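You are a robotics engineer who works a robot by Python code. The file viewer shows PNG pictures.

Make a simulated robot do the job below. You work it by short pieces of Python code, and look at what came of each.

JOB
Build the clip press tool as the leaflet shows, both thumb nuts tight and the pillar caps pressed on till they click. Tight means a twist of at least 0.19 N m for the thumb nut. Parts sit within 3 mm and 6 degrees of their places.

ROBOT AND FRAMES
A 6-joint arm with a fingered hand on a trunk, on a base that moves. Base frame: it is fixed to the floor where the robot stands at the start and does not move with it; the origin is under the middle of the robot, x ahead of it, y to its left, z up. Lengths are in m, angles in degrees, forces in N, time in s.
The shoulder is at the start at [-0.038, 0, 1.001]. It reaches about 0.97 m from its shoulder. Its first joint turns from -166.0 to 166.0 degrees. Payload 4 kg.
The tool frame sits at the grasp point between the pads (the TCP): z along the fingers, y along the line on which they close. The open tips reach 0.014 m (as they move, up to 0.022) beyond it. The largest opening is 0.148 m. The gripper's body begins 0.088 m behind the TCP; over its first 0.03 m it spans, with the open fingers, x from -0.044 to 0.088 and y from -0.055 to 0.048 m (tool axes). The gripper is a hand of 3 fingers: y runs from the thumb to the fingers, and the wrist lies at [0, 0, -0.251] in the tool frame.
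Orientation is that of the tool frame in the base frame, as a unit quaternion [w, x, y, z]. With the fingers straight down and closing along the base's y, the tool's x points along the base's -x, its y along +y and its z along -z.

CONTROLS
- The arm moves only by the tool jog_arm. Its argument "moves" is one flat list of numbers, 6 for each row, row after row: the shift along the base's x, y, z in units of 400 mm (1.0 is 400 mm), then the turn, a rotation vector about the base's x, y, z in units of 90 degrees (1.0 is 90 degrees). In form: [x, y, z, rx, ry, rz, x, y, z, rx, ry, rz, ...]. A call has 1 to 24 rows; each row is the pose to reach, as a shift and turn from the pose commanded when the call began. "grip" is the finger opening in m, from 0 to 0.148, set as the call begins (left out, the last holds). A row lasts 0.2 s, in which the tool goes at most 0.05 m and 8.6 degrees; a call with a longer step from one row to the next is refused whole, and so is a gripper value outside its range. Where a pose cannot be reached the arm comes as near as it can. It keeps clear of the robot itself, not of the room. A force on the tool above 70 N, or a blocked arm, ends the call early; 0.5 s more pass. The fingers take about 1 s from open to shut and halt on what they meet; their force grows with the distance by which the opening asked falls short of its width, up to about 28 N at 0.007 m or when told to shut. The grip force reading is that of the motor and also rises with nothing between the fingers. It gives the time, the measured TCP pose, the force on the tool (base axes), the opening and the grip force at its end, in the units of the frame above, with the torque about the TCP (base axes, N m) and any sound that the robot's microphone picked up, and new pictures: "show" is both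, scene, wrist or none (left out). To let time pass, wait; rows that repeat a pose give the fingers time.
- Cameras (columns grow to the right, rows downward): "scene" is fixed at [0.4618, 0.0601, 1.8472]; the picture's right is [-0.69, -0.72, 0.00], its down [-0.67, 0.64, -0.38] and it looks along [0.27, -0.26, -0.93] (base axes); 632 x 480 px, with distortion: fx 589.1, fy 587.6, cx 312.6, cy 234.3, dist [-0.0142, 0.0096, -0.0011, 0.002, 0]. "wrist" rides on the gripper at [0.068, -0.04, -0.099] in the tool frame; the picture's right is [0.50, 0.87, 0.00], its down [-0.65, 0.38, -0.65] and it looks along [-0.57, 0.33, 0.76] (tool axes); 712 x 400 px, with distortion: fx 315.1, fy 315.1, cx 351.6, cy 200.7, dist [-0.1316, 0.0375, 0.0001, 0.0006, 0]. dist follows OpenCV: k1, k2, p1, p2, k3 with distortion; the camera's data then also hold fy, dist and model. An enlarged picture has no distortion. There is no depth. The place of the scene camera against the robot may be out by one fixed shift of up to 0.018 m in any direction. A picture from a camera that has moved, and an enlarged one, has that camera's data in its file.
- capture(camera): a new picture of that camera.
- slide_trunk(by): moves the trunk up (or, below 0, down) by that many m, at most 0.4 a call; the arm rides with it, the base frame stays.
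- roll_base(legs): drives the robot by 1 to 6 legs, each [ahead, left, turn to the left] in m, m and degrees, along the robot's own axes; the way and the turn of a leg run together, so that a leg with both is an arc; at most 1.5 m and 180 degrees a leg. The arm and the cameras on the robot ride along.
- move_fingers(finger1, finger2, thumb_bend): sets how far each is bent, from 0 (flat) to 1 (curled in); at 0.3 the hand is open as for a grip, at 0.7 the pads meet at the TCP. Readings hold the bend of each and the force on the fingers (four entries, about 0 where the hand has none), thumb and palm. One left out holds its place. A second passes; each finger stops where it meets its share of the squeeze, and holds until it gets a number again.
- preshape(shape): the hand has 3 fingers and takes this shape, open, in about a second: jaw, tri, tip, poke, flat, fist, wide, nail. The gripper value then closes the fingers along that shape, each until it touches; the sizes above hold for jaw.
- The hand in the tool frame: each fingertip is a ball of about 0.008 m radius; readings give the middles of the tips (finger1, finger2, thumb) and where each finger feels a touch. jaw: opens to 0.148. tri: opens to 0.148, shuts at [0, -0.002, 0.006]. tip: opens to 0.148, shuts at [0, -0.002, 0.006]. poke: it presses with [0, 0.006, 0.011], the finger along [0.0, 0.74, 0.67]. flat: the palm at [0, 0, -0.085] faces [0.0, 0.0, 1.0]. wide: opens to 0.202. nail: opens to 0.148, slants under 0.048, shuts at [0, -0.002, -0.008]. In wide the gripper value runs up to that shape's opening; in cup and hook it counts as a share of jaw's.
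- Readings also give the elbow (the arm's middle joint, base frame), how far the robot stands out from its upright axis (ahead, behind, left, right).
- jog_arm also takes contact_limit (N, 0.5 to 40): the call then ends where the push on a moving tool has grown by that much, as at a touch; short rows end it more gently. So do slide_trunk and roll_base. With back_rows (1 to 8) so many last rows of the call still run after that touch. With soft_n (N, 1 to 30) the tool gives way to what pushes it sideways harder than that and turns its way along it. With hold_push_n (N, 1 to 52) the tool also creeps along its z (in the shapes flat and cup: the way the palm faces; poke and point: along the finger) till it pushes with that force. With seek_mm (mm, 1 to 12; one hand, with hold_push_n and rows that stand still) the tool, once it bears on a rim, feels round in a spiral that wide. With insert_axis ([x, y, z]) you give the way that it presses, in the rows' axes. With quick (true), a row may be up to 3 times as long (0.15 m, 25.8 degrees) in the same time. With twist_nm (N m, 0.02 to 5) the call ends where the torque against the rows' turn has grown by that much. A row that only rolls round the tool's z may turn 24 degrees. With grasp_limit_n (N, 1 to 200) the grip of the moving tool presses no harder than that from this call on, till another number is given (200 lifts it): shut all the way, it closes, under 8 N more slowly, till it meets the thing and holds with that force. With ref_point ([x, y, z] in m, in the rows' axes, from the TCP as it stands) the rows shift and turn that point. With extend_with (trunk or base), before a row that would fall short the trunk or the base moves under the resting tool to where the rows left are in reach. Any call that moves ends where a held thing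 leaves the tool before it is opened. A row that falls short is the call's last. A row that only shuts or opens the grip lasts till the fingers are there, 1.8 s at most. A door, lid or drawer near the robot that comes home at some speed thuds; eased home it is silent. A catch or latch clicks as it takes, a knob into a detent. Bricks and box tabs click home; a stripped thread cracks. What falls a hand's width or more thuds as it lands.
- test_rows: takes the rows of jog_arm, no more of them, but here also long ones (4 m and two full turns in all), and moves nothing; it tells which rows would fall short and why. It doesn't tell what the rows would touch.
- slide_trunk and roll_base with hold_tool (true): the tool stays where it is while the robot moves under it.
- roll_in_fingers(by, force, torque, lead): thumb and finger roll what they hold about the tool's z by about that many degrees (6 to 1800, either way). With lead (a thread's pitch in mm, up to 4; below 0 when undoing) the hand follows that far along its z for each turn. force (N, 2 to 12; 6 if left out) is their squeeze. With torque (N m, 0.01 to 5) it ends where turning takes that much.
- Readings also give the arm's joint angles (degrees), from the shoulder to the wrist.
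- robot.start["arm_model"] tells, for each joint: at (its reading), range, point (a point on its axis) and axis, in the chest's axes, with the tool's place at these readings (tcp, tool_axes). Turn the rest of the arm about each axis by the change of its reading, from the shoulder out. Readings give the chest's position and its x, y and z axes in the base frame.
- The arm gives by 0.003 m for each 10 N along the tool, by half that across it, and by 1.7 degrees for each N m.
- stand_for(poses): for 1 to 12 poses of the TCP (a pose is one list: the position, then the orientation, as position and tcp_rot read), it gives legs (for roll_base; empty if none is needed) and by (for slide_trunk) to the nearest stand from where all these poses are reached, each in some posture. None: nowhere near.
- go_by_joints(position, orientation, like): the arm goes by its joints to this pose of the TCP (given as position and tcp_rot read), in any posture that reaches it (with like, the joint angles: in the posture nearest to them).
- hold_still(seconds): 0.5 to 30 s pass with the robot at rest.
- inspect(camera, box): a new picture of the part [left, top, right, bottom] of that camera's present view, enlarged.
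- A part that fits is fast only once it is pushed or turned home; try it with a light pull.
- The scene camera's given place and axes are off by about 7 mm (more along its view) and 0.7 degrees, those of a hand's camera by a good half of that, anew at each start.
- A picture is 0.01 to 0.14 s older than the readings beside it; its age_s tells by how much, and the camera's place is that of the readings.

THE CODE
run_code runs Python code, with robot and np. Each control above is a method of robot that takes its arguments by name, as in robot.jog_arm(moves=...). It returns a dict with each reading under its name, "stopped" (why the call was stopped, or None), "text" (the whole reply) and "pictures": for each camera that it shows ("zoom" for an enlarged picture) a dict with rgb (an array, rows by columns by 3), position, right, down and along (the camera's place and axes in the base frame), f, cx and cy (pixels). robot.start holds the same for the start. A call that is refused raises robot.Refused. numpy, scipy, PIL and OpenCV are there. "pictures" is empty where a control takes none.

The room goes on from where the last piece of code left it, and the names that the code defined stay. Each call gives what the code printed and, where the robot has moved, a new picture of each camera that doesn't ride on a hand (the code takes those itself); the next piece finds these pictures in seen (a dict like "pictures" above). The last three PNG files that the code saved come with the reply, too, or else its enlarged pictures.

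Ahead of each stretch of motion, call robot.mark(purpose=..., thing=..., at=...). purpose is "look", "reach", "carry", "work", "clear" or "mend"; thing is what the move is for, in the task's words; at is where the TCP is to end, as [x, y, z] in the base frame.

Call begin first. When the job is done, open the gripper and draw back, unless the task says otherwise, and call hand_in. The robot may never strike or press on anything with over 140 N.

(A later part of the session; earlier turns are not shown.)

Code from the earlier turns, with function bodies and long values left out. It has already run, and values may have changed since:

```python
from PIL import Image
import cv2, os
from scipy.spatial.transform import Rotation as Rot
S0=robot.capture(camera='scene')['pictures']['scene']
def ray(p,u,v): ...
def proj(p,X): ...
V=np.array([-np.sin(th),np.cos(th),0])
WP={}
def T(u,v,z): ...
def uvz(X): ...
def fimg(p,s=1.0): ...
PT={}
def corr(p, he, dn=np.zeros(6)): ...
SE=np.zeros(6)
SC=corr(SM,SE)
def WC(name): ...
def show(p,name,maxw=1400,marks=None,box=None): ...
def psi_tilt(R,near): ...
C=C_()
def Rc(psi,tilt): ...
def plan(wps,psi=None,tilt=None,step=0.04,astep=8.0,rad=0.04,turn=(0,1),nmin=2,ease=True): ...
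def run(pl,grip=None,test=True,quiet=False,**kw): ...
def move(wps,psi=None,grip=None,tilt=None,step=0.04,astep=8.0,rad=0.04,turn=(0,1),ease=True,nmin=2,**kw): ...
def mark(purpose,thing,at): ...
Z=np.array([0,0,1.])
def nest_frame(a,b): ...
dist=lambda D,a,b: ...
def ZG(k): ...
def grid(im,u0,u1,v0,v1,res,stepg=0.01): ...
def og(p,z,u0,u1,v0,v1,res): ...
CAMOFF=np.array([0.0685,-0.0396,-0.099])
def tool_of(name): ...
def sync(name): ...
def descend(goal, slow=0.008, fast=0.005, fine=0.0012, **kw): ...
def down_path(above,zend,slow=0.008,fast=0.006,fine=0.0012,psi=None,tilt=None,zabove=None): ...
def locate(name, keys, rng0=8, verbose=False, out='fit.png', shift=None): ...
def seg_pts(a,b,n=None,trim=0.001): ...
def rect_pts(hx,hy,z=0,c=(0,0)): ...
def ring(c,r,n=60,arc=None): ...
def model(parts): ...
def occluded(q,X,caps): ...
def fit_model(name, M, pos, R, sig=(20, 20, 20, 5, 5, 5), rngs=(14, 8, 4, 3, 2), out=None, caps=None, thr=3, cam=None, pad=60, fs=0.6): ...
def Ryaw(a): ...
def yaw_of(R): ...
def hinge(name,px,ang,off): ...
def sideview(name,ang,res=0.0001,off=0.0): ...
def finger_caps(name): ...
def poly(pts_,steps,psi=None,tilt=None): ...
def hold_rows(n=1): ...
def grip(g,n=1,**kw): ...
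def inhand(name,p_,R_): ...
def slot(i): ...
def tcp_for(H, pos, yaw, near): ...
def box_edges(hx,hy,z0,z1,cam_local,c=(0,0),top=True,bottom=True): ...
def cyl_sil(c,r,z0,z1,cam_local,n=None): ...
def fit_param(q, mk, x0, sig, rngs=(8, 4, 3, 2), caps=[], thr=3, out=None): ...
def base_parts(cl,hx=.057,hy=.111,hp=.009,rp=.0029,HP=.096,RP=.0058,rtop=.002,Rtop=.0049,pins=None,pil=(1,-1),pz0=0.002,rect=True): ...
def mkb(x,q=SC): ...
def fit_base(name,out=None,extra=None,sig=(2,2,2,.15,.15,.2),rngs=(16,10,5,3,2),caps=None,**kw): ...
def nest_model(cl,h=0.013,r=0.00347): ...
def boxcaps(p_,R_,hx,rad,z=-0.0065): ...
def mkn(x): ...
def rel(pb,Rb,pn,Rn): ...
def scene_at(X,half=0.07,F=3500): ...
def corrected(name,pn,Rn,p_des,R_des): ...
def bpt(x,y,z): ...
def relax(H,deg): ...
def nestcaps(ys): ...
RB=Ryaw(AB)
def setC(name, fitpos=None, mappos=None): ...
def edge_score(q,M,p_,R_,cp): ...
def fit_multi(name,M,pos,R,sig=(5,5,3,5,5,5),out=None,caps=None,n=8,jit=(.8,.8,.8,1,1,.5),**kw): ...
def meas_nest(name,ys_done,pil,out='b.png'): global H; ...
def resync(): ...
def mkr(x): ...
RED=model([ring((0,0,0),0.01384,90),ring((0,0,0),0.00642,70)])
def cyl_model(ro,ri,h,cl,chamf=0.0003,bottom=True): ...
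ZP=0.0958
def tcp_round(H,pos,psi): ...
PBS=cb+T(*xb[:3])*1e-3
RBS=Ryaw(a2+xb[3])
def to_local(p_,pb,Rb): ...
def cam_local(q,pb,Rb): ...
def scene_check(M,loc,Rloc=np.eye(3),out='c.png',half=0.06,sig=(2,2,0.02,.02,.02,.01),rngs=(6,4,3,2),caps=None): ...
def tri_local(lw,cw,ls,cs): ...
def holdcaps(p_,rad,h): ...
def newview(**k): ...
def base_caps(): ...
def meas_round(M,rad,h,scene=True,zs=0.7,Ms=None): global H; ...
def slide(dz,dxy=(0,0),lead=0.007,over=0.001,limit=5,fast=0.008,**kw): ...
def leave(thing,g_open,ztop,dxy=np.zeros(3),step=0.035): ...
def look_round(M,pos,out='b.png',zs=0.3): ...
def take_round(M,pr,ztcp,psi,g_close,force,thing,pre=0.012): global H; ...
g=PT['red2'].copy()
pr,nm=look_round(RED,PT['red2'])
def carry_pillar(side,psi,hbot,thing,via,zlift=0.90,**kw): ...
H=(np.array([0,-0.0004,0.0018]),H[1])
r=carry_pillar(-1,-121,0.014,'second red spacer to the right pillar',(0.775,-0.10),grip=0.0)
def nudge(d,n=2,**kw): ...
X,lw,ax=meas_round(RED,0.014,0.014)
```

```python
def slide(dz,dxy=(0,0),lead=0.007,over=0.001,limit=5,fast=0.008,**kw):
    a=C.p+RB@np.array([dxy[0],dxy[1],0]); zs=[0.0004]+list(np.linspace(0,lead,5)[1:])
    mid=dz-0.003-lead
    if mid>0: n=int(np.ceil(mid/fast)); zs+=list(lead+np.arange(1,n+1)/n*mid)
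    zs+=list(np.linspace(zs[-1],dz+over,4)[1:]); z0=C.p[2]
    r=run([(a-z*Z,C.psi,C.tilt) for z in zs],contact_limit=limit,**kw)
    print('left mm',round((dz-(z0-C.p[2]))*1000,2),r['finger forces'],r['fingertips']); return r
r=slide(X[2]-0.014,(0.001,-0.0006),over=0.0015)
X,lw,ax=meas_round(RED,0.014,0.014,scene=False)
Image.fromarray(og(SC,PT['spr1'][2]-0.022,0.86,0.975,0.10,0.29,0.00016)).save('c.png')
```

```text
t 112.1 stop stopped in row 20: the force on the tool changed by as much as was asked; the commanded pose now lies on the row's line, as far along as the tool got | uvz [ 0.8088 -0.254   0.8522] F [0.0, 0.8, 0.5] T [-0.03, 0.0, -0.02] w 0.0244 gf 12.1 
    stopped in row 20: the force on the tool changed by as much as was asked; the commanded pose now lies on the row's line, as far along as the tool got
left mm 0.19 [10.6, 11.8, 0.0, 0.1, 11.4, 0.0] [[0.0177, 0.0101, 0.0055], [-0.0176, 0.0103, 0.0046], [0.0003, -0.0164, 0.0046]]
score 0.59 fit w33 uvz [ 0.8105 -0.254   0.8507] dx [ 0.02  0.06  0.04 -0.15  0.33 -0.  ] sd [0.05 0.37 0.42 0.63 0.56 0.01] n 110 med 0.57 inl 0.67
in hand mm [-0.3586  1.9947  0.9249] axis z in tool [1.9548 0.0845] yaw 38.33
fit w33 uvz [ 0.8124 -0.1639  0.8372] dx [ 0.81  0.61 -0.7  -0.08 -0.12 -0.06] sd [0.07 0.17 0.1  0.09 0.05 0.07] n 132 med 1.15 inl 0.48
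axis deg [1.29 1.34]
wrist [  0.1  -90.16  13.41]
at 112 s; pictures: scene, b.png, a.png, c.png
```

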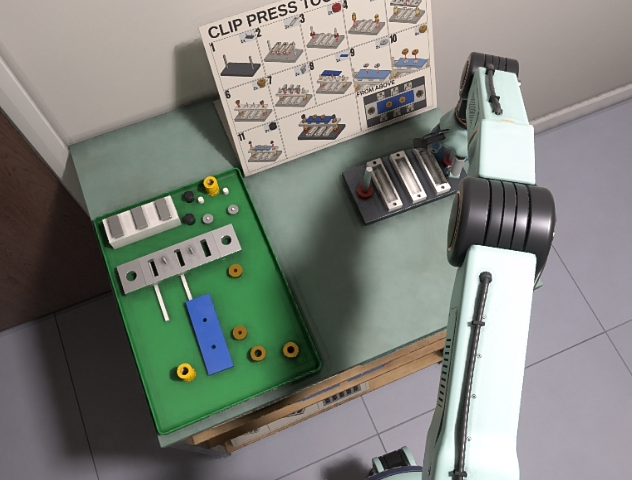

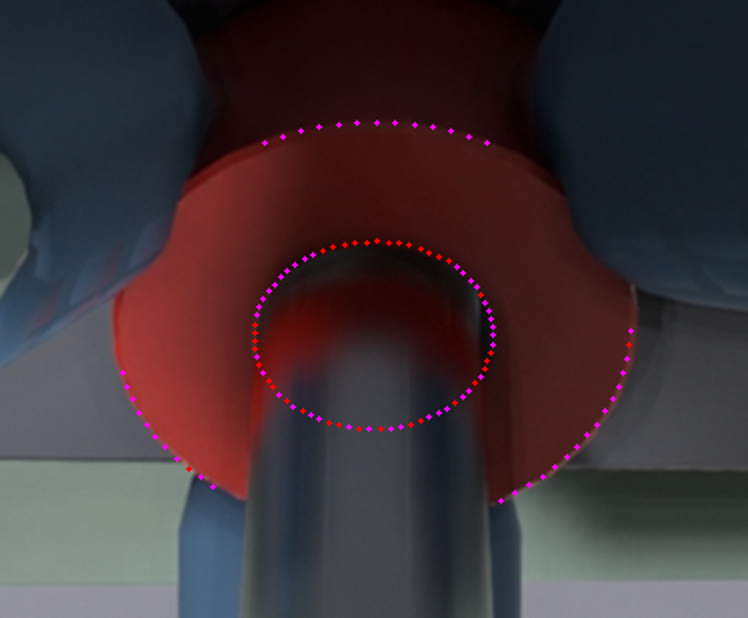

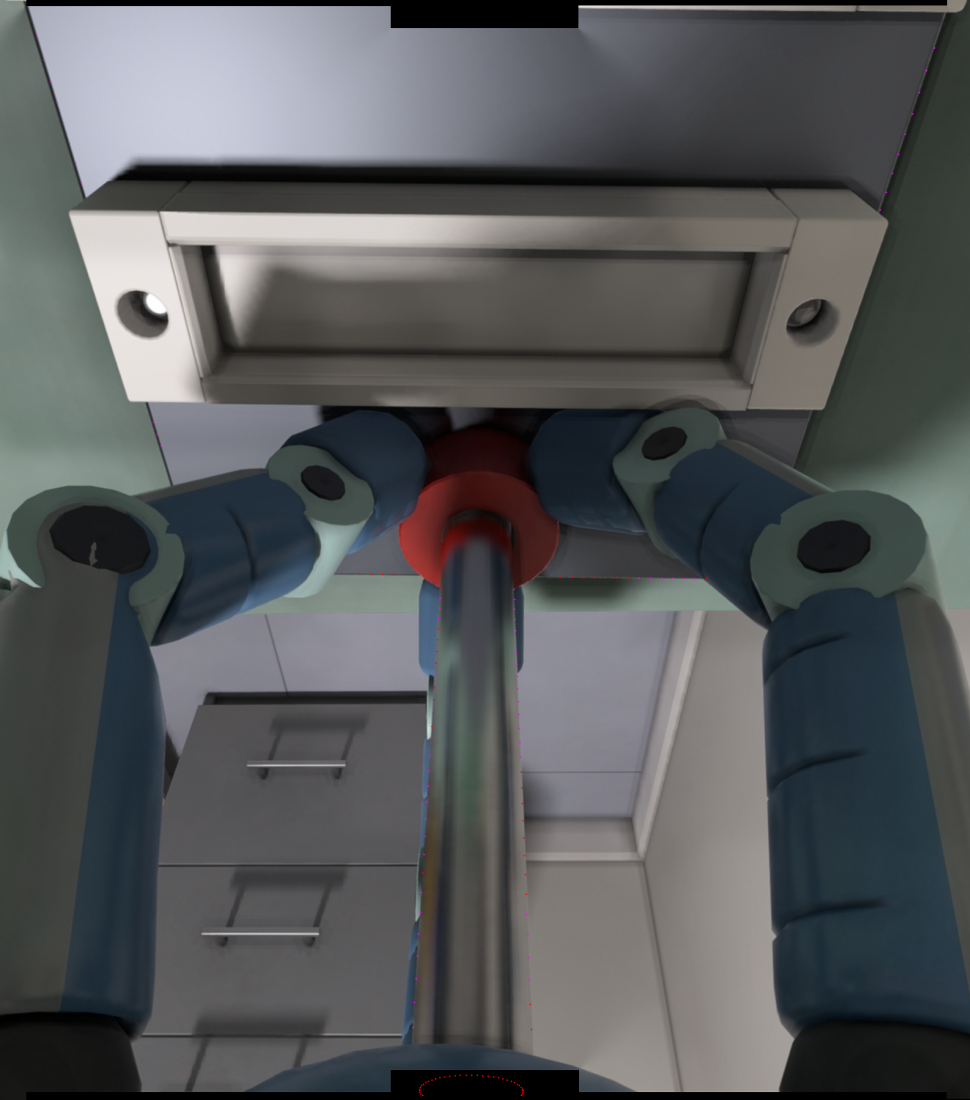

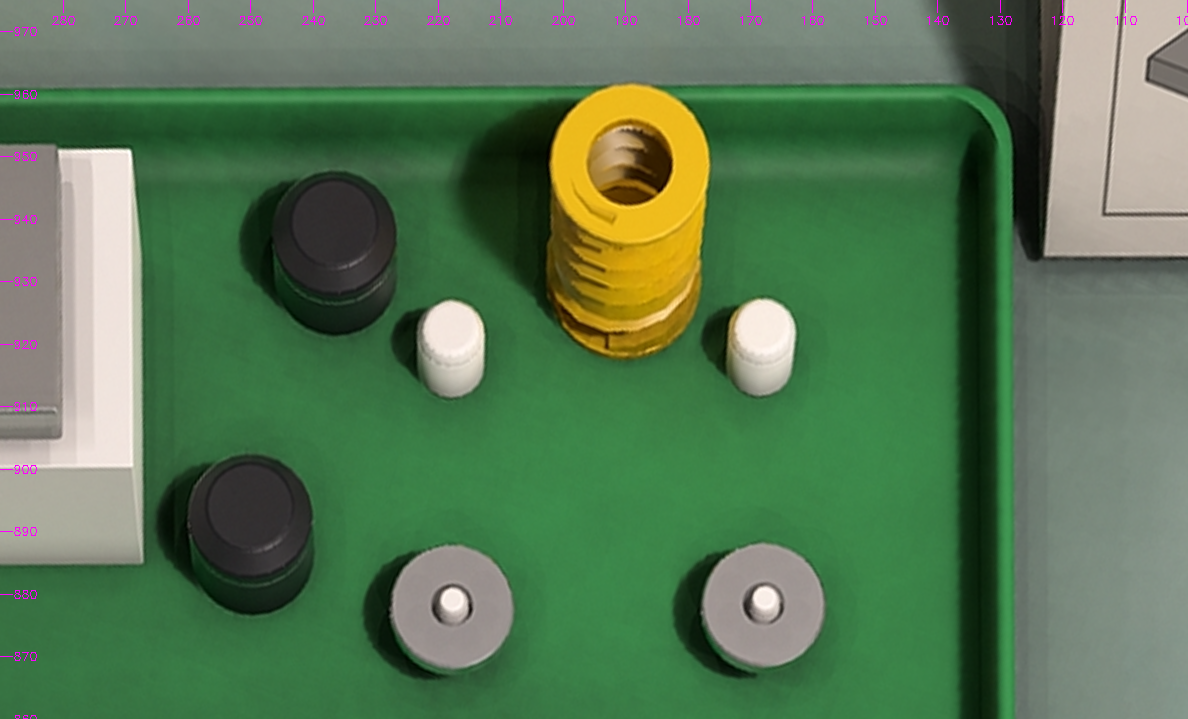

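```python
o,d=ray(corr(S0,SE),200,28); t=(0.122-o@V)/(d@V); print('leaflet top left',uvz(o+t*d))
leave('second red spacer',0.035,0.962)
g=PT['spr2'].copy(); g[2]=0.889
mark('reach','near spring',g)
r=move([T(0.77,-0.05,0.968),np.r_[g[:2],0.93],g],-180,rad=[0.06,0.04],turn=(0,0.9),step=0.045)
nm=newview(); q=WC(nm); fimg(q); cp=finger_caps(nm)
locate(nm,['spr2','bl_n','bl_f'],rng0=14,out=None); q=WC(nm); fimg(q); cp=finger_caps(nm)
def mkr(x):
    M=model([ring((0,0,0),x[2]*1e-3,90),ring((0,0,0),x[3]*1e-3,70)]); return PT['spr2']+T(x[0],x[1],0)*1e-3+M[0],M[1]
xr=fit_param(q,mkr,[0,0,12.3,6.75],[1,1,.5,.5],caps=cp,out='b.png')
show(q,'a.png',maxw=1200)
```

```text
leaflet top left [1.0767 0.122  1.098 ]
t 114.4 stop None | uvz [ 0.8089 -0.2527  0.9603] F [0.1, -0.5, 0.1] T [-0.03, 0.0, 0.0] w 0.0358 gf 0.1 
    read-cmd mm [ 0.0209  1.2998 -1.7   ] psi -120.85 -120.96 tilt [-0.3102  0.1874] j [34.0, 55.2, 0.0, 52.3, 3.1, 67.8, -3.9] chest z 1.154
t 118.0 stop None | uvz [0.6232 0.3443 0.8899] F [-0.5, 1.0, 0.4] T [-0.02, -0.01, -0.03] w 0.0359 gf 0.0 
    read-cmd mm [2.2744 1.6999 0.9   ] psi -180.09 -180.0 tilt [-0.0215  0.1126] j [-30.4, 31.1, 0.0, 117.4, -6.5, 26.7, 126.3] chest z 1.1541
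locate w34 dn [ 0.3088 -0.5089  0.2282 -0.006   0.02   -0.0294] {'spr2': 0.08, 'bl_n': 0.46, 'bl_f': 0.08}
param [-0.1   0.01 12.11  6.69] sd [0.03 0.03 0.03 0.03] med 0.25 inl 0.9
at 118 s; pictures: scene, b.png, a.png
```

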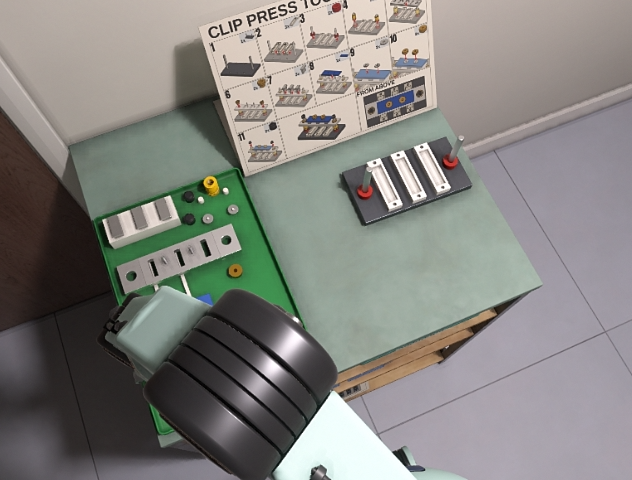

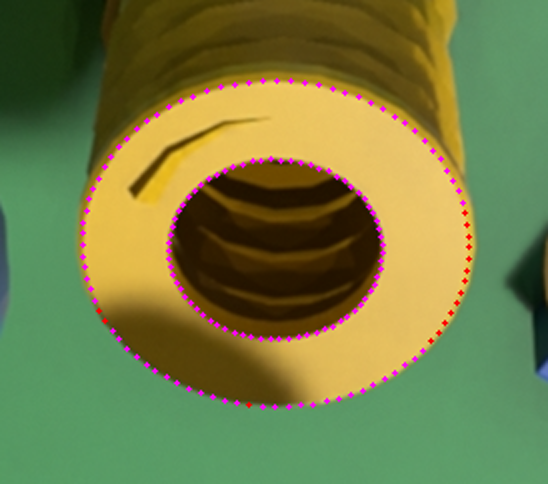

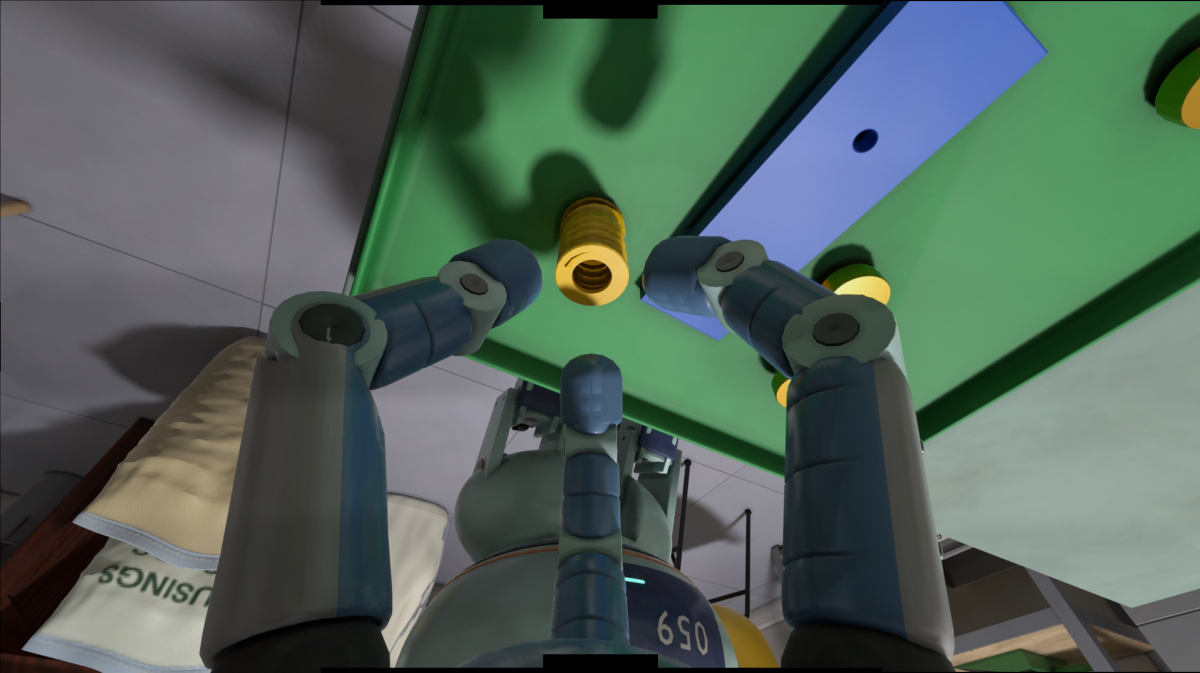

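```python
SPR=model([ring((0,0,0),0.01211,90),ring((0,0,0),0.00669,70)])
pr=PT['spr2']+T(xr[0],xr[1],0)*1e-3; setC(nm)
def take_round(M,pr,ztcp,psi,force,thing,pre=0.012,look=True):
    global H
    g=np.r_[pr[:2],ztcp]; mark('reach',thing,g)
    r=run(down_path(g+min(pre,C.p[2]-g[2]-0.004)*Z,g[2],slow=0.006,fast=0.006,fine=0.003,psi=psi,tilt=np.zeros(3)),contact_limit=3)
    if r['stopped']: return r
    r=grip(0.0,grasp_limit_n=force)
    nm=newview(); P,R=tool_of(nm)
    p2,R2=fit_multi(nm,M,P+np.array([0,0,pr[2]-ztcp]),np.eye(3),sig=(3,3,1,2,2,.01),out='b.png',jit=(.7,.7,.7,0,0,0),n=8); H=inhand(nm,p2,R2)
    q=WC(nm); c=proj(q,p2)[0]; show(q,'a.png',box=(c[0]-350,c[1]-450,c[0]+350,c[1]+250)); return r
r=take_round(SPR,pr,pr[2]-0.006,-180,12,'near spring',pre=0.024)
```

```text
setC [0.6229 0.3438 0.8903] was off mm [2.0147 1.1495 1.2698] psi -180.1 tilt [-0.0189 -0.0567]
t 120.2 stop None | uvz [0.6195 0.3415 0.8538] F [0.0, -0.3, -0.2] T [-0.01, 0.03, 0.0] w 0.0359 gf 0.2 
    read-cmd mm [-1.2365 -1.1478 -0.8136] psi -180.09 -180.0 tilt [-0.0215  0.1126] j [-30.1, 35.7, 0.0, 117.7, -7.7, 21.7, 127.3] chest z 1.1541
t 121.3 stop None | uvz [0.6195 0.3413 0.8538] F [0.6, -0.8, -1.0] T [-0.04, 0.02, 0.02] w 0.0229 gf 8.6 
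    tips [[0.017, 0.0103, 0.0054], [-0.0122, 0.0087, 0.0048], [0.0001, -0.0185, 0.0048]] ff [5.4, 5.0, 0.0, 0.1, 5.4] touch [[0.0119, 0.0061, 0.0058], [-0.0078, 0.0049, 0.0062], [0.0017, -0.014, 0.005]]
score 0.91 fit w35 uvz [0.6221 0.3418 0.8605] dx [ 0.15  0.08  0.2   0.02 -0.18  0.  ] sd [0.27 0.15 0.36 0.42 0.46 0.01] n 156 med 0.28 inl 0.94
in hand mm [ 2.7241 -1.3036 -7.267 ] axis z in tool [ 1.2065 -1.0219] yaw -21.8
at 121 s; pictures: scene, b.png, a.png
```

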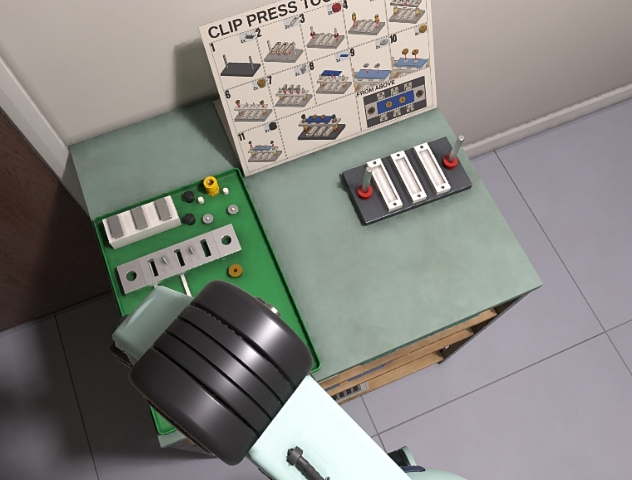

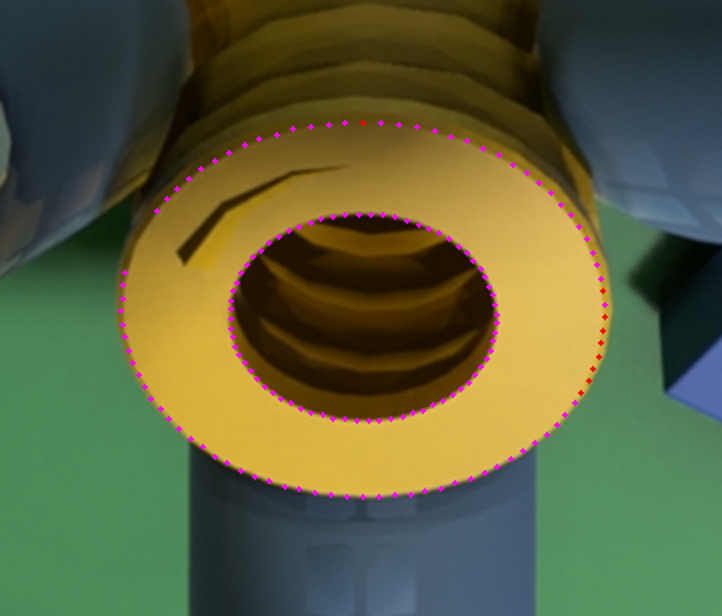

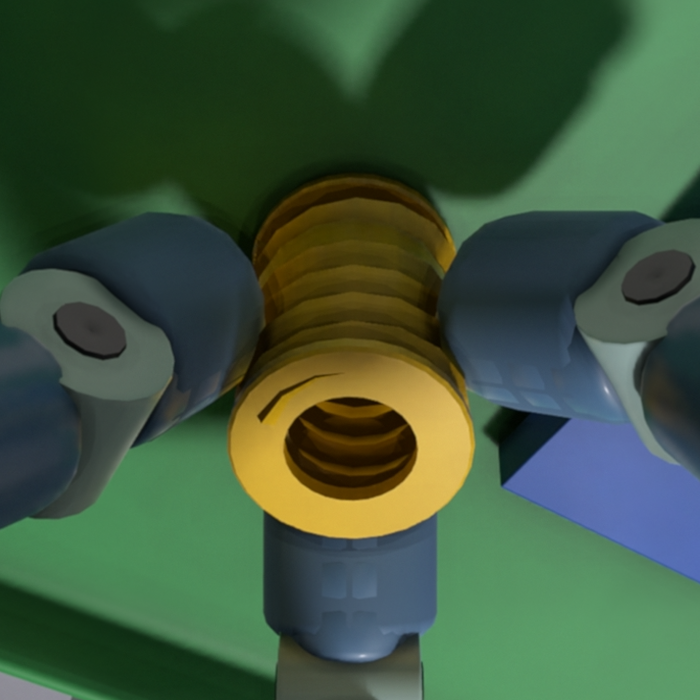

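```python
q=WC('w34'); fimg(q); cl=q['position']-pr; a0=np.degrees(np.arctan2(cl[1],cl[0]))
def mks(x):
    M=model([ring((0,0,-x[1]*1e-3),x[0]*1e-3,60,(a0-65,a0+65))]); return pr+M[0],M[1]
xs=fit_param(q,mks,[12.3,35.7],[.3,1],caps=finger_caps('w34'),out='c.png')
def spr_model(cl):
    a0=np.degrees(np.arctan2(cl[1],cl[0]))
    return model([ring((0,0,0),0.01211,90),ring((0,0,0),0.00669,70),ring((0,0,-xs[1]*1e-3),xs[0]*1e-3,60,(a0-55,a0+55))])
def carry_pillar(side,psi,hbot,thing,via,zlift=0.90,**kw):
    g=tcp_round(H,bpt(0,side*0.09,ZP+0.006+hbot),psi); mark('carry',thing,g)
    u_,v_,z_=uvz(g); p0_=uvz(C.p)
    pl=plan([T(p0_[0],p0_[1],zlift),T(via[0],via[1],z_+0.016),T(u_,v_,z_+0.012),g+0.003*Z],psi,rad=[0.04,0.06,0.012],step=0.04,turn=(0.08,0.9))
    pl+=[(g+0.001*Z,psi,C.tilt),(g,psi,C.tilt)]
    return run(pl,**kw)
r=carry_pillar(-1,-181,0.036,'near spring to the right pillar',(0.77,-0.12)); print(r['fingertips'],r['finger forces'])
BCAPS=holdcaps(bpt(0,0.09,0.014),0.016,0.014)+holdcaps(bpt(0,-0.09,0.014),0.016,0.014); BKW=dict(pz0=0.016)
def meas_round(M,rad,h,scene=True,zs=0.7,Ms=None,ts=2):
    global H
    nm=newview(); P,R=tool_of(nm)
    if callable(M): M=M(H[1].T@(CAMOFF-H[0]))
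    pr,Rr=fit_multi(nm,M,P+R@H[0],R@H[1],sig=(3,3,zs,ts,ts,.01),out='b.png',jit=(.5,.5,.3,.7,.7,0),n=6); H=inhand(nm,pr,Rr)
    pb,Rb=fit_base(nm,'a.png',caps=holdcaps(pr,rad+0.003,h)+holdcaps(pr-0.3*h*Z,rad+0.001,h)+base_caps(),rngs=(14,8,4,3,2),sig=(2,2,2,.12,.12,.12),**{**dict(pins=[],pil=(1,-1)),**BKW})
    lw=to_local(pr,pb,Rb); cw=to_local(WC(nm)['position'],pb,Rb); ax=Rb.T@Rr[:,2]; print('axis deg',np.degrees(ax[:2]).round(2),'bottom (wrist)',((lw-h*ax)*1000).round(2))
    if not scene: print('wrist',(lw*1000).round(2)); return lw,lw,ax
    ls,Rl,cs=scene_check(Ms or M,lw); return tri_local(lw,cw,ls,cs),lw,ax
X,lw,ax=meas_round(spr_model,0.0125,0.036,Ms=SPR)
```

```text
param [12.49 34.81] sd [0.12 0.34] med 0.22 inl 0.87
t 125.9 stop None | uvz [ 0.806  -0.2577  0.9684] F [-0.4, 0.7, -0.5] T [0.01, -0.01, 0.02] w 0.0224 gf 12.5 
    read-cmd mm [-0.9156 -2.0069 -0.033 ] psi -181.14 -181 tilt [-0.1946  0.4306] j [34.4, 54.8, 0.0, 51.9, 3.1, 68.8, 55.8] chest z 1.1541
[[0.0172, 0.0089, 0.0046], [-0.0134, 0.0069, 0.0048], [-0.0003, -0.0179, 0.0052]] [11.7, 6.7, 0.0, 0.0, 11.8, 0.0]
score 0.83 fit w36 uvz [ 0.8101 -0.2566  0.9768] dx [ 0.06  0.03  0.07 -0.    0.05 -0.  ] sd [0.13 0.08 0.16 0.17 0.15 0.01] n 216 med 0.42 inl 0.82
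in hand mm [ 4.0138 -1.4551 -8.0839] axis z in tool [ 2.2522 -1.2706] yaw -21.82
fit w36 uvz [ 0.8119 -0.1661  0.8371] dx [ 0.29 -1.57 -0.83  0.09  0.08 -0.02] sd [0.16 0.09 0.34 0.08 0.1  0.06] n 149 med 0.29 inl 0.93
axis deg [2.51 1.5 ] bottom (wrist) [ -1.63 -91.31 103.88]
fit S uvz [ 0.8082 -0.2536  0.9791] dx [-2.65  1.07 -0.   -0.    0.   -0.  ] sd [0.09 0.09 0.02 0.02 0.02 0.01] n 160 med 0.46 inl 0.86
wrist [ -0.06 -90.37 139.84] scene [ -2.73 -89.36 139.83] tri [ -1.59 -90.95 137.61] miss 0.72
at 126 s; pictures: scene, b.png, a.png, c.png
```

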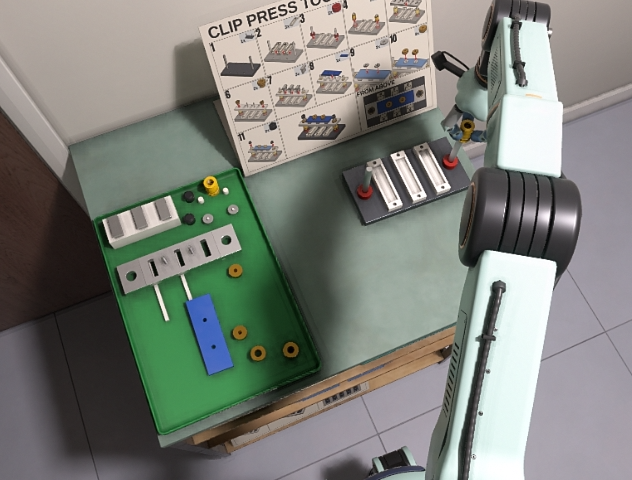

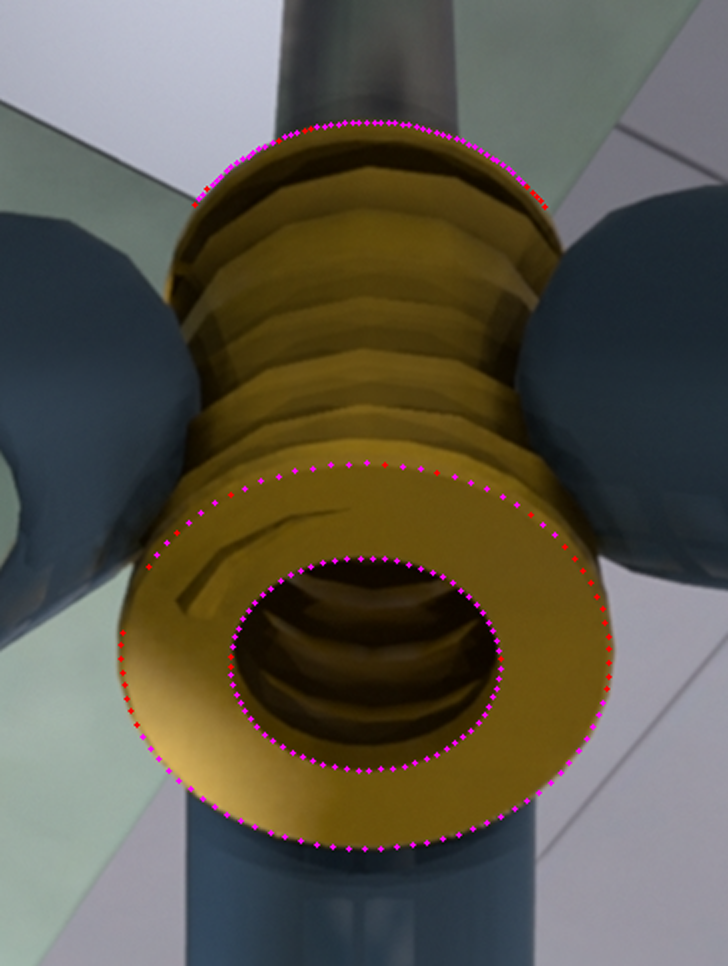

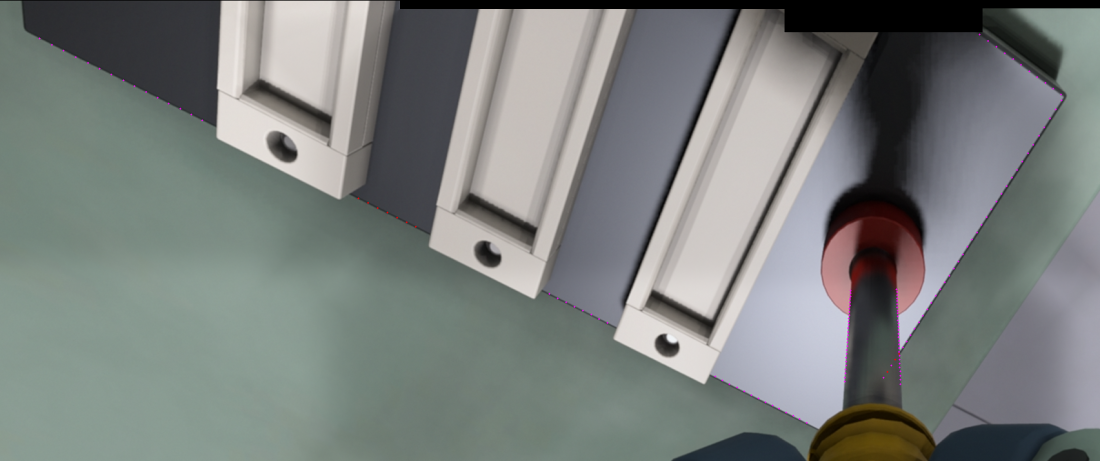

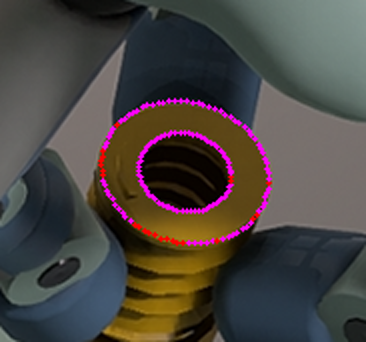

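```python
def meas_round(M,rad,h,scene=True,zs=0.5,Ms=None,ts=2,nm=None):
    global H,LM
    nm=nm or newview(); P,R=tool_of(nm)
    if callable(M): M=M(H[1].T@(CAMOFF-H[0]))
    pr,Rr=fit_multi(nm,M,P+R@H[0],R@H[1],sig=(3,3,zs,ts,ts,.01),out='b.png',jit=(.5,.5,.3,.7,.7,0),n=6)
    pb,Rb=fit_base(nm,'a.png',caps=holdcaps(pr,rad+0.003,h)+holdcaps(pr-0.3*h*Z,rad+0.001,h)+base_caps(),rngs=(14,8,4,3,2),sig=(2,2,2,.12,.12,.12),**{**dict(pins=[],pil=(1,-1)),**BKW})
    lw=to_local(pr,pb,Rb); cw=to_local(WC(nm)['position'],pb,Rb); X=lw
    if scene:
        ls,Rl,cs=scene_check(Ms or M,lw); X=tri_local(lw,cw,ls,cs)
        d=(lw-cw)/np.linalg.norm(lw-cw); Xw=cw+d*((X-cw)@d)
        pr,Rr=fit_model(nm,M,pb+Rb@Xw,Rr,sig=(.3,.3,.02,ts,ts,.01),out='b.png',rngs=(5,4,3))
        X=(X+to_local(pr,pb,Rb))/2
    H=inhand(nm,pr,Rr); ax=Rb.T@Rr[:,2]
    tp=np.array(WP[nm][1]['fingertips']); A=2*(tp[1:,:2]-tp[0,:2]); cc=np.linalg.solve(A,(tp[1:,:2]**2).sum(1)-(tp[0,:2]**2).sum())
    print('>> top',(X*1000).round(2),'axis deg',np.degrees(ax[:2]).round(2),'bottom',((X-h*ax)*1000).round(2),'tips centre',(cc*1000).round(1))
    LM=dict(nm=nm,pb=pb,Rb=Rb,X=X,ax=ax,pr=pr,Rr=Rr)
    return X,lw,ax
def upright_to(target_bottom,h,frac=1.0):
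    # command that stands the held round thing upright with its bottom centre at that base-local point
    nm,pb,Rb,X,ax=[LM[k] for k in ['nm','pb','Rb','X','ax']]; P,R=tool_of(nm)
    a=Rb@ax; k=np.cross(a,Rb[:,2]); dR=Rot.from_rotvec(k*frac)
    bot=pb+Rb@(X-h*ax); P2=pb+Rb@np.array(target_bottom)+dR.apply(P-bot)
    ps,tl=psi_tilt(dR*Rc(C.psi,C.tilt),C.psi)
    return C.p+(P2-P),ps,tl*np.array([1,1,0])
X,lw,ax=meas_round(spr_model,0.0125,0.0355,Ms=SPR,nm='w36')
g,ps,tl=upright_to((0,-0.09,ZP+0.0025),0.0355); print(uvz(g-C.p)*1000,ps,uvz(tl))
```

```text
score 0.83 fit w36 uvz [ 0.8101 -0.2567  0.9767] dx [ 0.06  0.03  0.08  0.    0.04 -0.  ] sd [0.13 0.07 0.16 0.16 0.14 0.01] n 216 med 0.36 inl 0.82
fit w36 uvz [ 0.8119 -0.1661  0.8371] dx [ 0.29 -1.57 -0.83  0.09  0.08 -0.02] sd [0.16 0.09 0.34 0.08 0.1  0.06] n 150 med 0.27 inl 0.93
fit S uvz [ 0.8082 -0.2537  0.9791] dx [-2.63  1.07 -0.   -0.    0.    0.  ] sd [0.09 0.09 0.02 0.02 0.02 0.01] n 160 med 0.46 inl 0.86
wrist [ -0.06 -90.38 139.81] scene [ -2.71 -89.37 139.81] tri [ -1.59 -90.95 137.6 ] miss 0.72
fit w36 uvz [ 0.8085 -0.2576  0.9747] dx [ 0.04 -0.11  0.   -0.25  1.03 -0.  ] sd [0.05 0.05 0.02 0.18 0.12 0.01] n 214 med 0.5 inl 0.64
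in hand mm [ 2.504  -0.4679 -6.007 ] axis z in tool [ 3.283  -1.5281] yaw -21.82
>> top [ -1.58 -91.16 137.68] axis deg [3.54 1.75] bottom [ -3.78 -92.25 102.27] tips centre [ 2.5 -0.6]
[ 1.9765  1.3108 -4.0448] -180.95410910738087 [ 1.6793 -3.5785 -0.    ]
at 126 s; pictures: a.png, c.png, b.png
```

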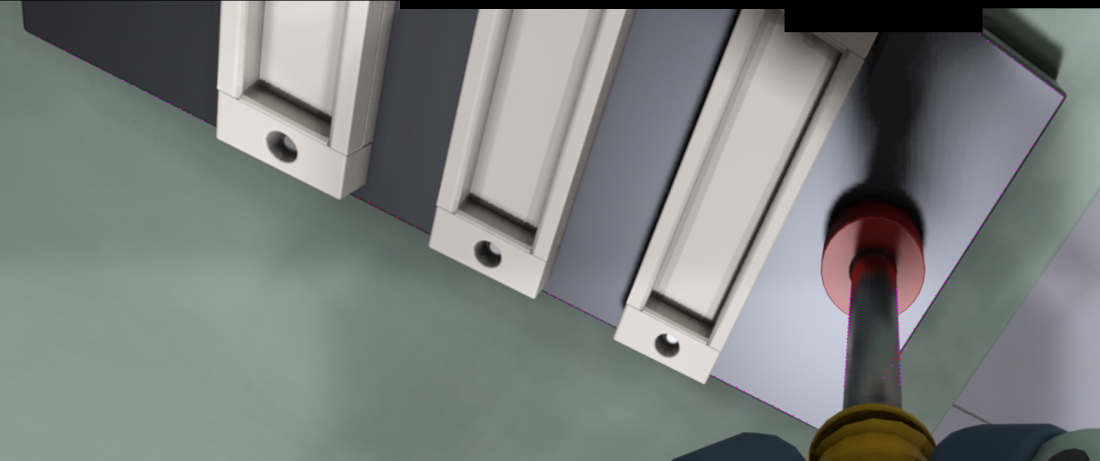

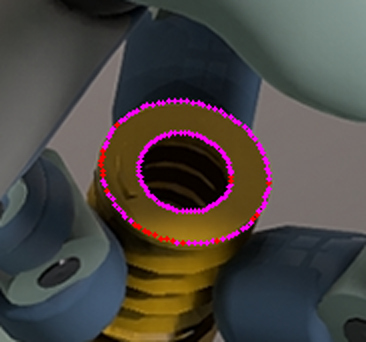

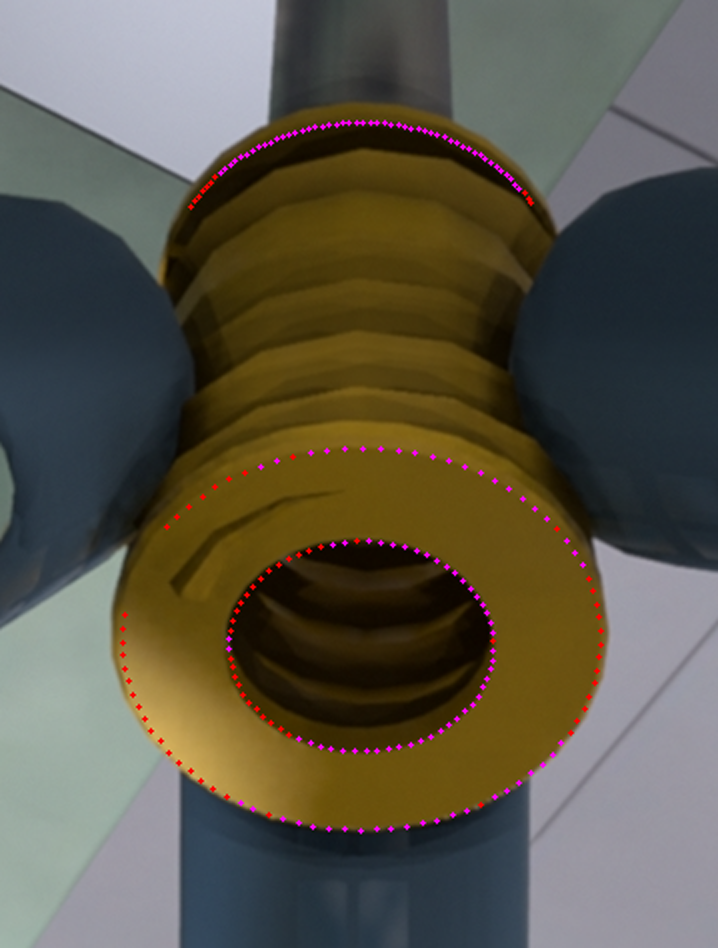

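```python
qs=scene_at(PBS+RBS@np.array([0,-0.09,0.11]),0.05); 
def SL(x): return PBS+np.asarray(x)@RBS.T
cl=to_local(qs['position'],PBS,RBS); top=np.array([-1.58,-91.1,137.6])*1e-3; ax=np.array([np.radians(2.5),np.radians(1.5),1]); bot=top-0.0355*ax
im=cv2.resize(qs['rgb'],None,fx=3,fy=3,interpolation=cv2.INTER_CUBIC); q3=dict(qs); q3.update(f=qs['f']*3,cx=qs['cx']*3+1,cy=qs['cy']*3+1,rgb=im)
mk={'t':SL(ring(top,0.0125)[0]),'b':SL(ring(bot,0.0125)[0]),'p':SL(ring((0,-0.09,ZP),0.0049)[0])}
for i,(a,b) in enumerate(cyl_sil((0,-0.09),0.0059,0.015,ZP,cl,2)): mk['s%d'%i]=SL(a)
c=proj(q3,SL(bot))[0]; show(q3,'a.png',marks=mk,box=(c[0]-400,c[1]-450,c[0]+400,c[1]+400))
```

```text
at 126 s; pictures: a.png
```

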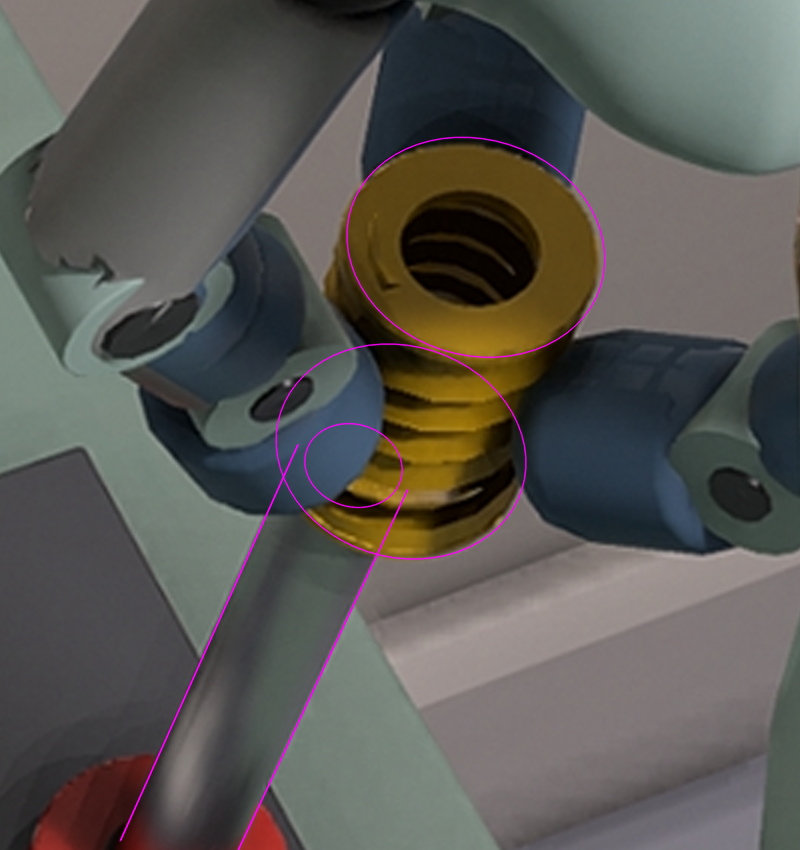

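```python
LM['X']=np.array([-1.7,-91.0,137.6])*1e-3; LM['ax']=ax/np.linalg.norm(ax)
g,ps,tl=upright_to((0,-0.09,ZP+0.003),0.0355,0.9); print(uvz(g-C.p)*1000,ps,uvz(tl))
P,R=tool_of('w36'); H=(np.array([0.0025,-0.0005,-0.006]),R.T@LM['Rb']@Rot.from_rotvec([-1.5,2.5,0],degrees=True).as_matrix())
mark('carry','near spring onto the right pillar',g-0.085*Z)
r=run(plan([g],ps,tl,nmin=3,ease=False))
def meas_round(M,rad,h,scene=True,zs=0.5,Ms=None,ts=2,nm=None):
    global H,LM
    nm=nm or newview(); P,R=tool_of(nm)
    if callable(M): M=M(H[1].T@(CAMOFF-H[0]))
    pr,Rr=fit_multi(nm,M,P+R@H[0],R@H[1],sig=(3,3,zs,ts,ts,.01),out='b.png',jit=(.5,.5,.3,.7,.7,0),n=9)
    pb,Rb=fit_base(nm,None,caps=holdcaps(pr,rad+0.003,h)+holdcaps(pr-0.3*h*Z,rad+0.001,h)+base_caps(),rngs=(14,8,4,3,2),sig=(2,2,2,.12,.12,.12),**{**dict(pins=[],pil=(1,-1)),**BKW})
    lw=to_local(pr,pb,Rb); cw=to_local(WC(nm)['position'],pb,Rb); X=lw
    if scene:
        ls,Rl,cs=scene_check(Ms or M,lw,out=None); X=tri_local(lw,cw,ls,cs)
    H=inhand(nm,pr,Rr); ax=Rb.T@Rr[:,2]
    tp=np.array(WP[nm][1]['fingertips']); A=2*(tp[1:,:2]-tp[0,:2]); cc=np.linalg.solve(A,(tp[1:,:2]**2).sum(1)-(tp[0,:2]**2).sum())
    print('>> top',(X*1000).round(2),'axis deg',np.degrees(ax[:2]).round(2),'bottom',((X-h*ax)*1000).round(2),'tips centre',(cc*1000).round(1),'tri in hand',(R.T@(pb+Rb@X-P)*1000).round(1))
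    LM=dict(nm=nm,pb=pb,Rb=Rb,X=X,ax=ax,pr=pr,Rr=Rr)
    if scene:
        qs=scene_at(SL(X),0.05); im=cv2.resize(qs['rgb'],None,fx=3,fy=3,interpolation=cv2.INTER_CUBIC); q3=dict(qs); q3.update(f=qs['f']*3,cx=qs['cx']*3+1,cy=qs['cy']*3+1,rgb=im)
        c=proj(q3,SL(X-h*ax))[0]; show(q3,'c.png',marks={'t':SL(ring(X,rad)[0]),'b':SL(ring(X-h*ax,rad)[0])},box=(c[0]-350,c[1]-400,c[0]+350,c[1]+250))
    return X,lw,ax
X,lw,ax=meas_round(spr_model,0.0125,0.0355,Ms=SPR)
```

```text
[ 2.1076  1.1918 -3.4101] -180.97909947093194 [ 1.2998 -2.2755 -0.    ]
t 127.0 stop None | uvz [ 0.808  -0.2554  0.9638] F [-0.6, 0.3, -1.0] T [-0.01, 0.0, 0.0] w 0.0232 gf 11.8 
    read-cmd mm [-1.0691 -0.8066 -1.223 ] psi -181.01 -180.98 tilt [ 1.3137 -2.0904] j [35.2, 54.4, 0.0, 53.8, 6.1, 66.4, 53.8] chest z 1.1541
score 0.77 fit w37 uvz [ 0.8102 -0.257   0.9691] dx [ 0.14  0.08  0.21 -0.02  0.1  -0.  ] sd [0.14 0.09 0.19 0.17 0.14 0.01] n 217 med 0.45 inl 0.8
fit w37 uvz [ 0.8127 -0.1658  0.8371] dx [ 1.06 -1.32 -0.76  0.06 -0.02  0.05] sd [0.11 0.06 0.19 0.07 0.1  0.05] n 141 med 0.26 inl 0.79
fit S uvz [ 0.8115 -0.2548  0.9713] dx [ 1.23  0.55  0.    0.   -0.    0.  ] sd [0.09 0.08 0.02 0.02 0.02 0.01] n 160 med 0.29 inl 0.79
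wrist [ -0.6  -91.04 132.09] scene [  0.62 -90.46 132.09] tri [  0.19 -90.32 133.04] miss 0.65
in hand mm [ 2.6551 -0.4891 -6.8109] axis z in tool [ 2.8509 -0.8184] yaw 0.11
>> top [  0.19 -90.32 133.04] axis deg [ 0.7  -0.56] bottom [ -0.25 -89.97  97.55] tips centre [ 2.5 -0.6] tri in hand [ 3.5 -1.2 -7.7]
at 127 s; pictures: scene, b.png, c.png
```

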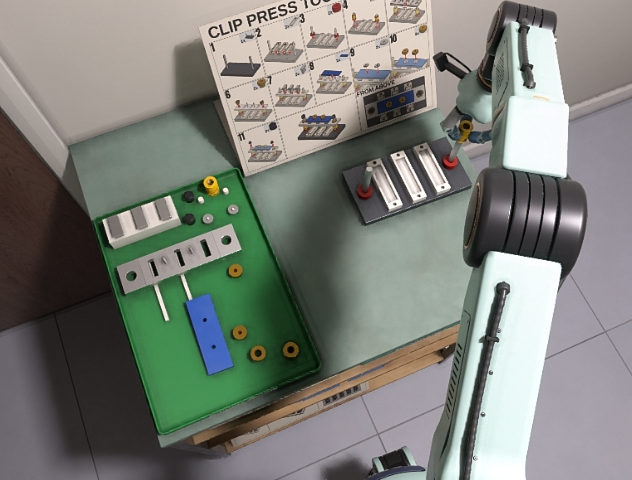

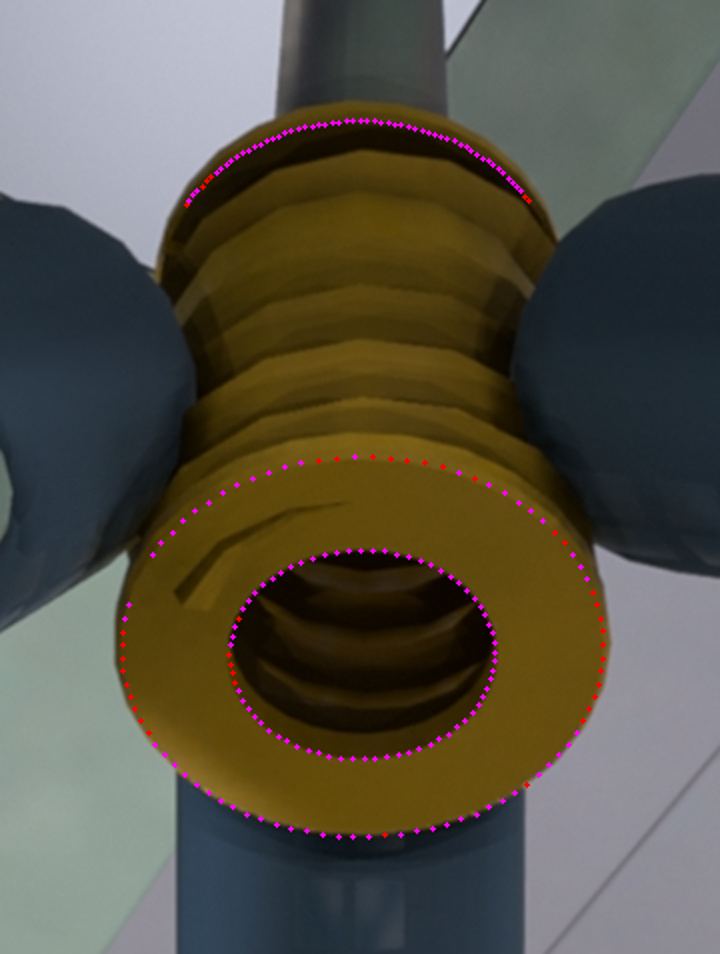

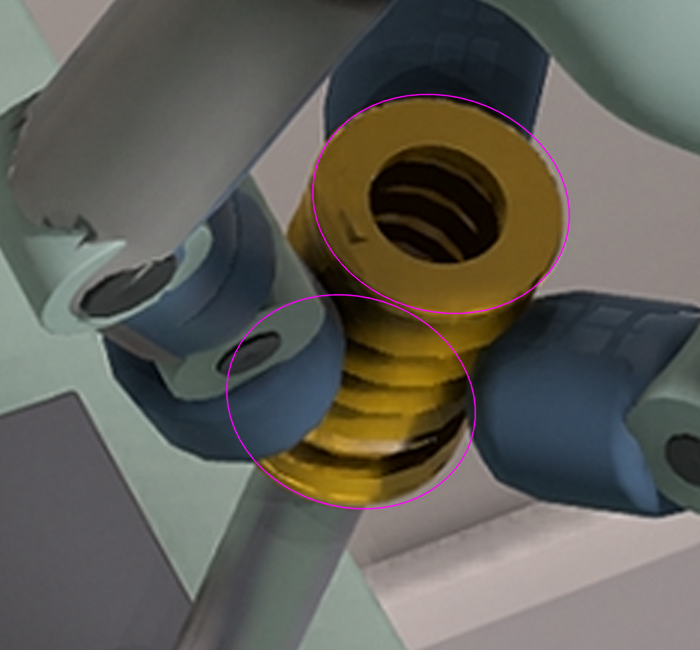

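```python
r=slide(X[2]-0.0495,(0.0002,0.0),over=0.002)
nm=newview(); show(WC(nm),'a.png',maxw=1200)
```

```text
t 131.7 stop None | uvz [ 0.8074 -0.2569  0.8808] F [-0.2, 0.1, 3.0] T [-0.02, 0.0, -0.01] w 0.0223 gf 11.4 
    read-cmd mm [-1.8474 -2.3241  1.3204] psi -181.01 -180.98 tilt [ 1.3137 -2.0904] j [34.7, 60.9, 0.0, 54.7, 6.4, 58.9, 53.4] chest z 1.1541
left mm -2.0 [12.7, 7.4, 0.0, 0.0, 12.5, 0.1] [[0.0172, 0.0089, 0.0046], [-0.0134, 0.0069, 0.0048], [-0.0003, -0.0179, 0.0052]]
at 132 s; pictures: scene, a.png
```

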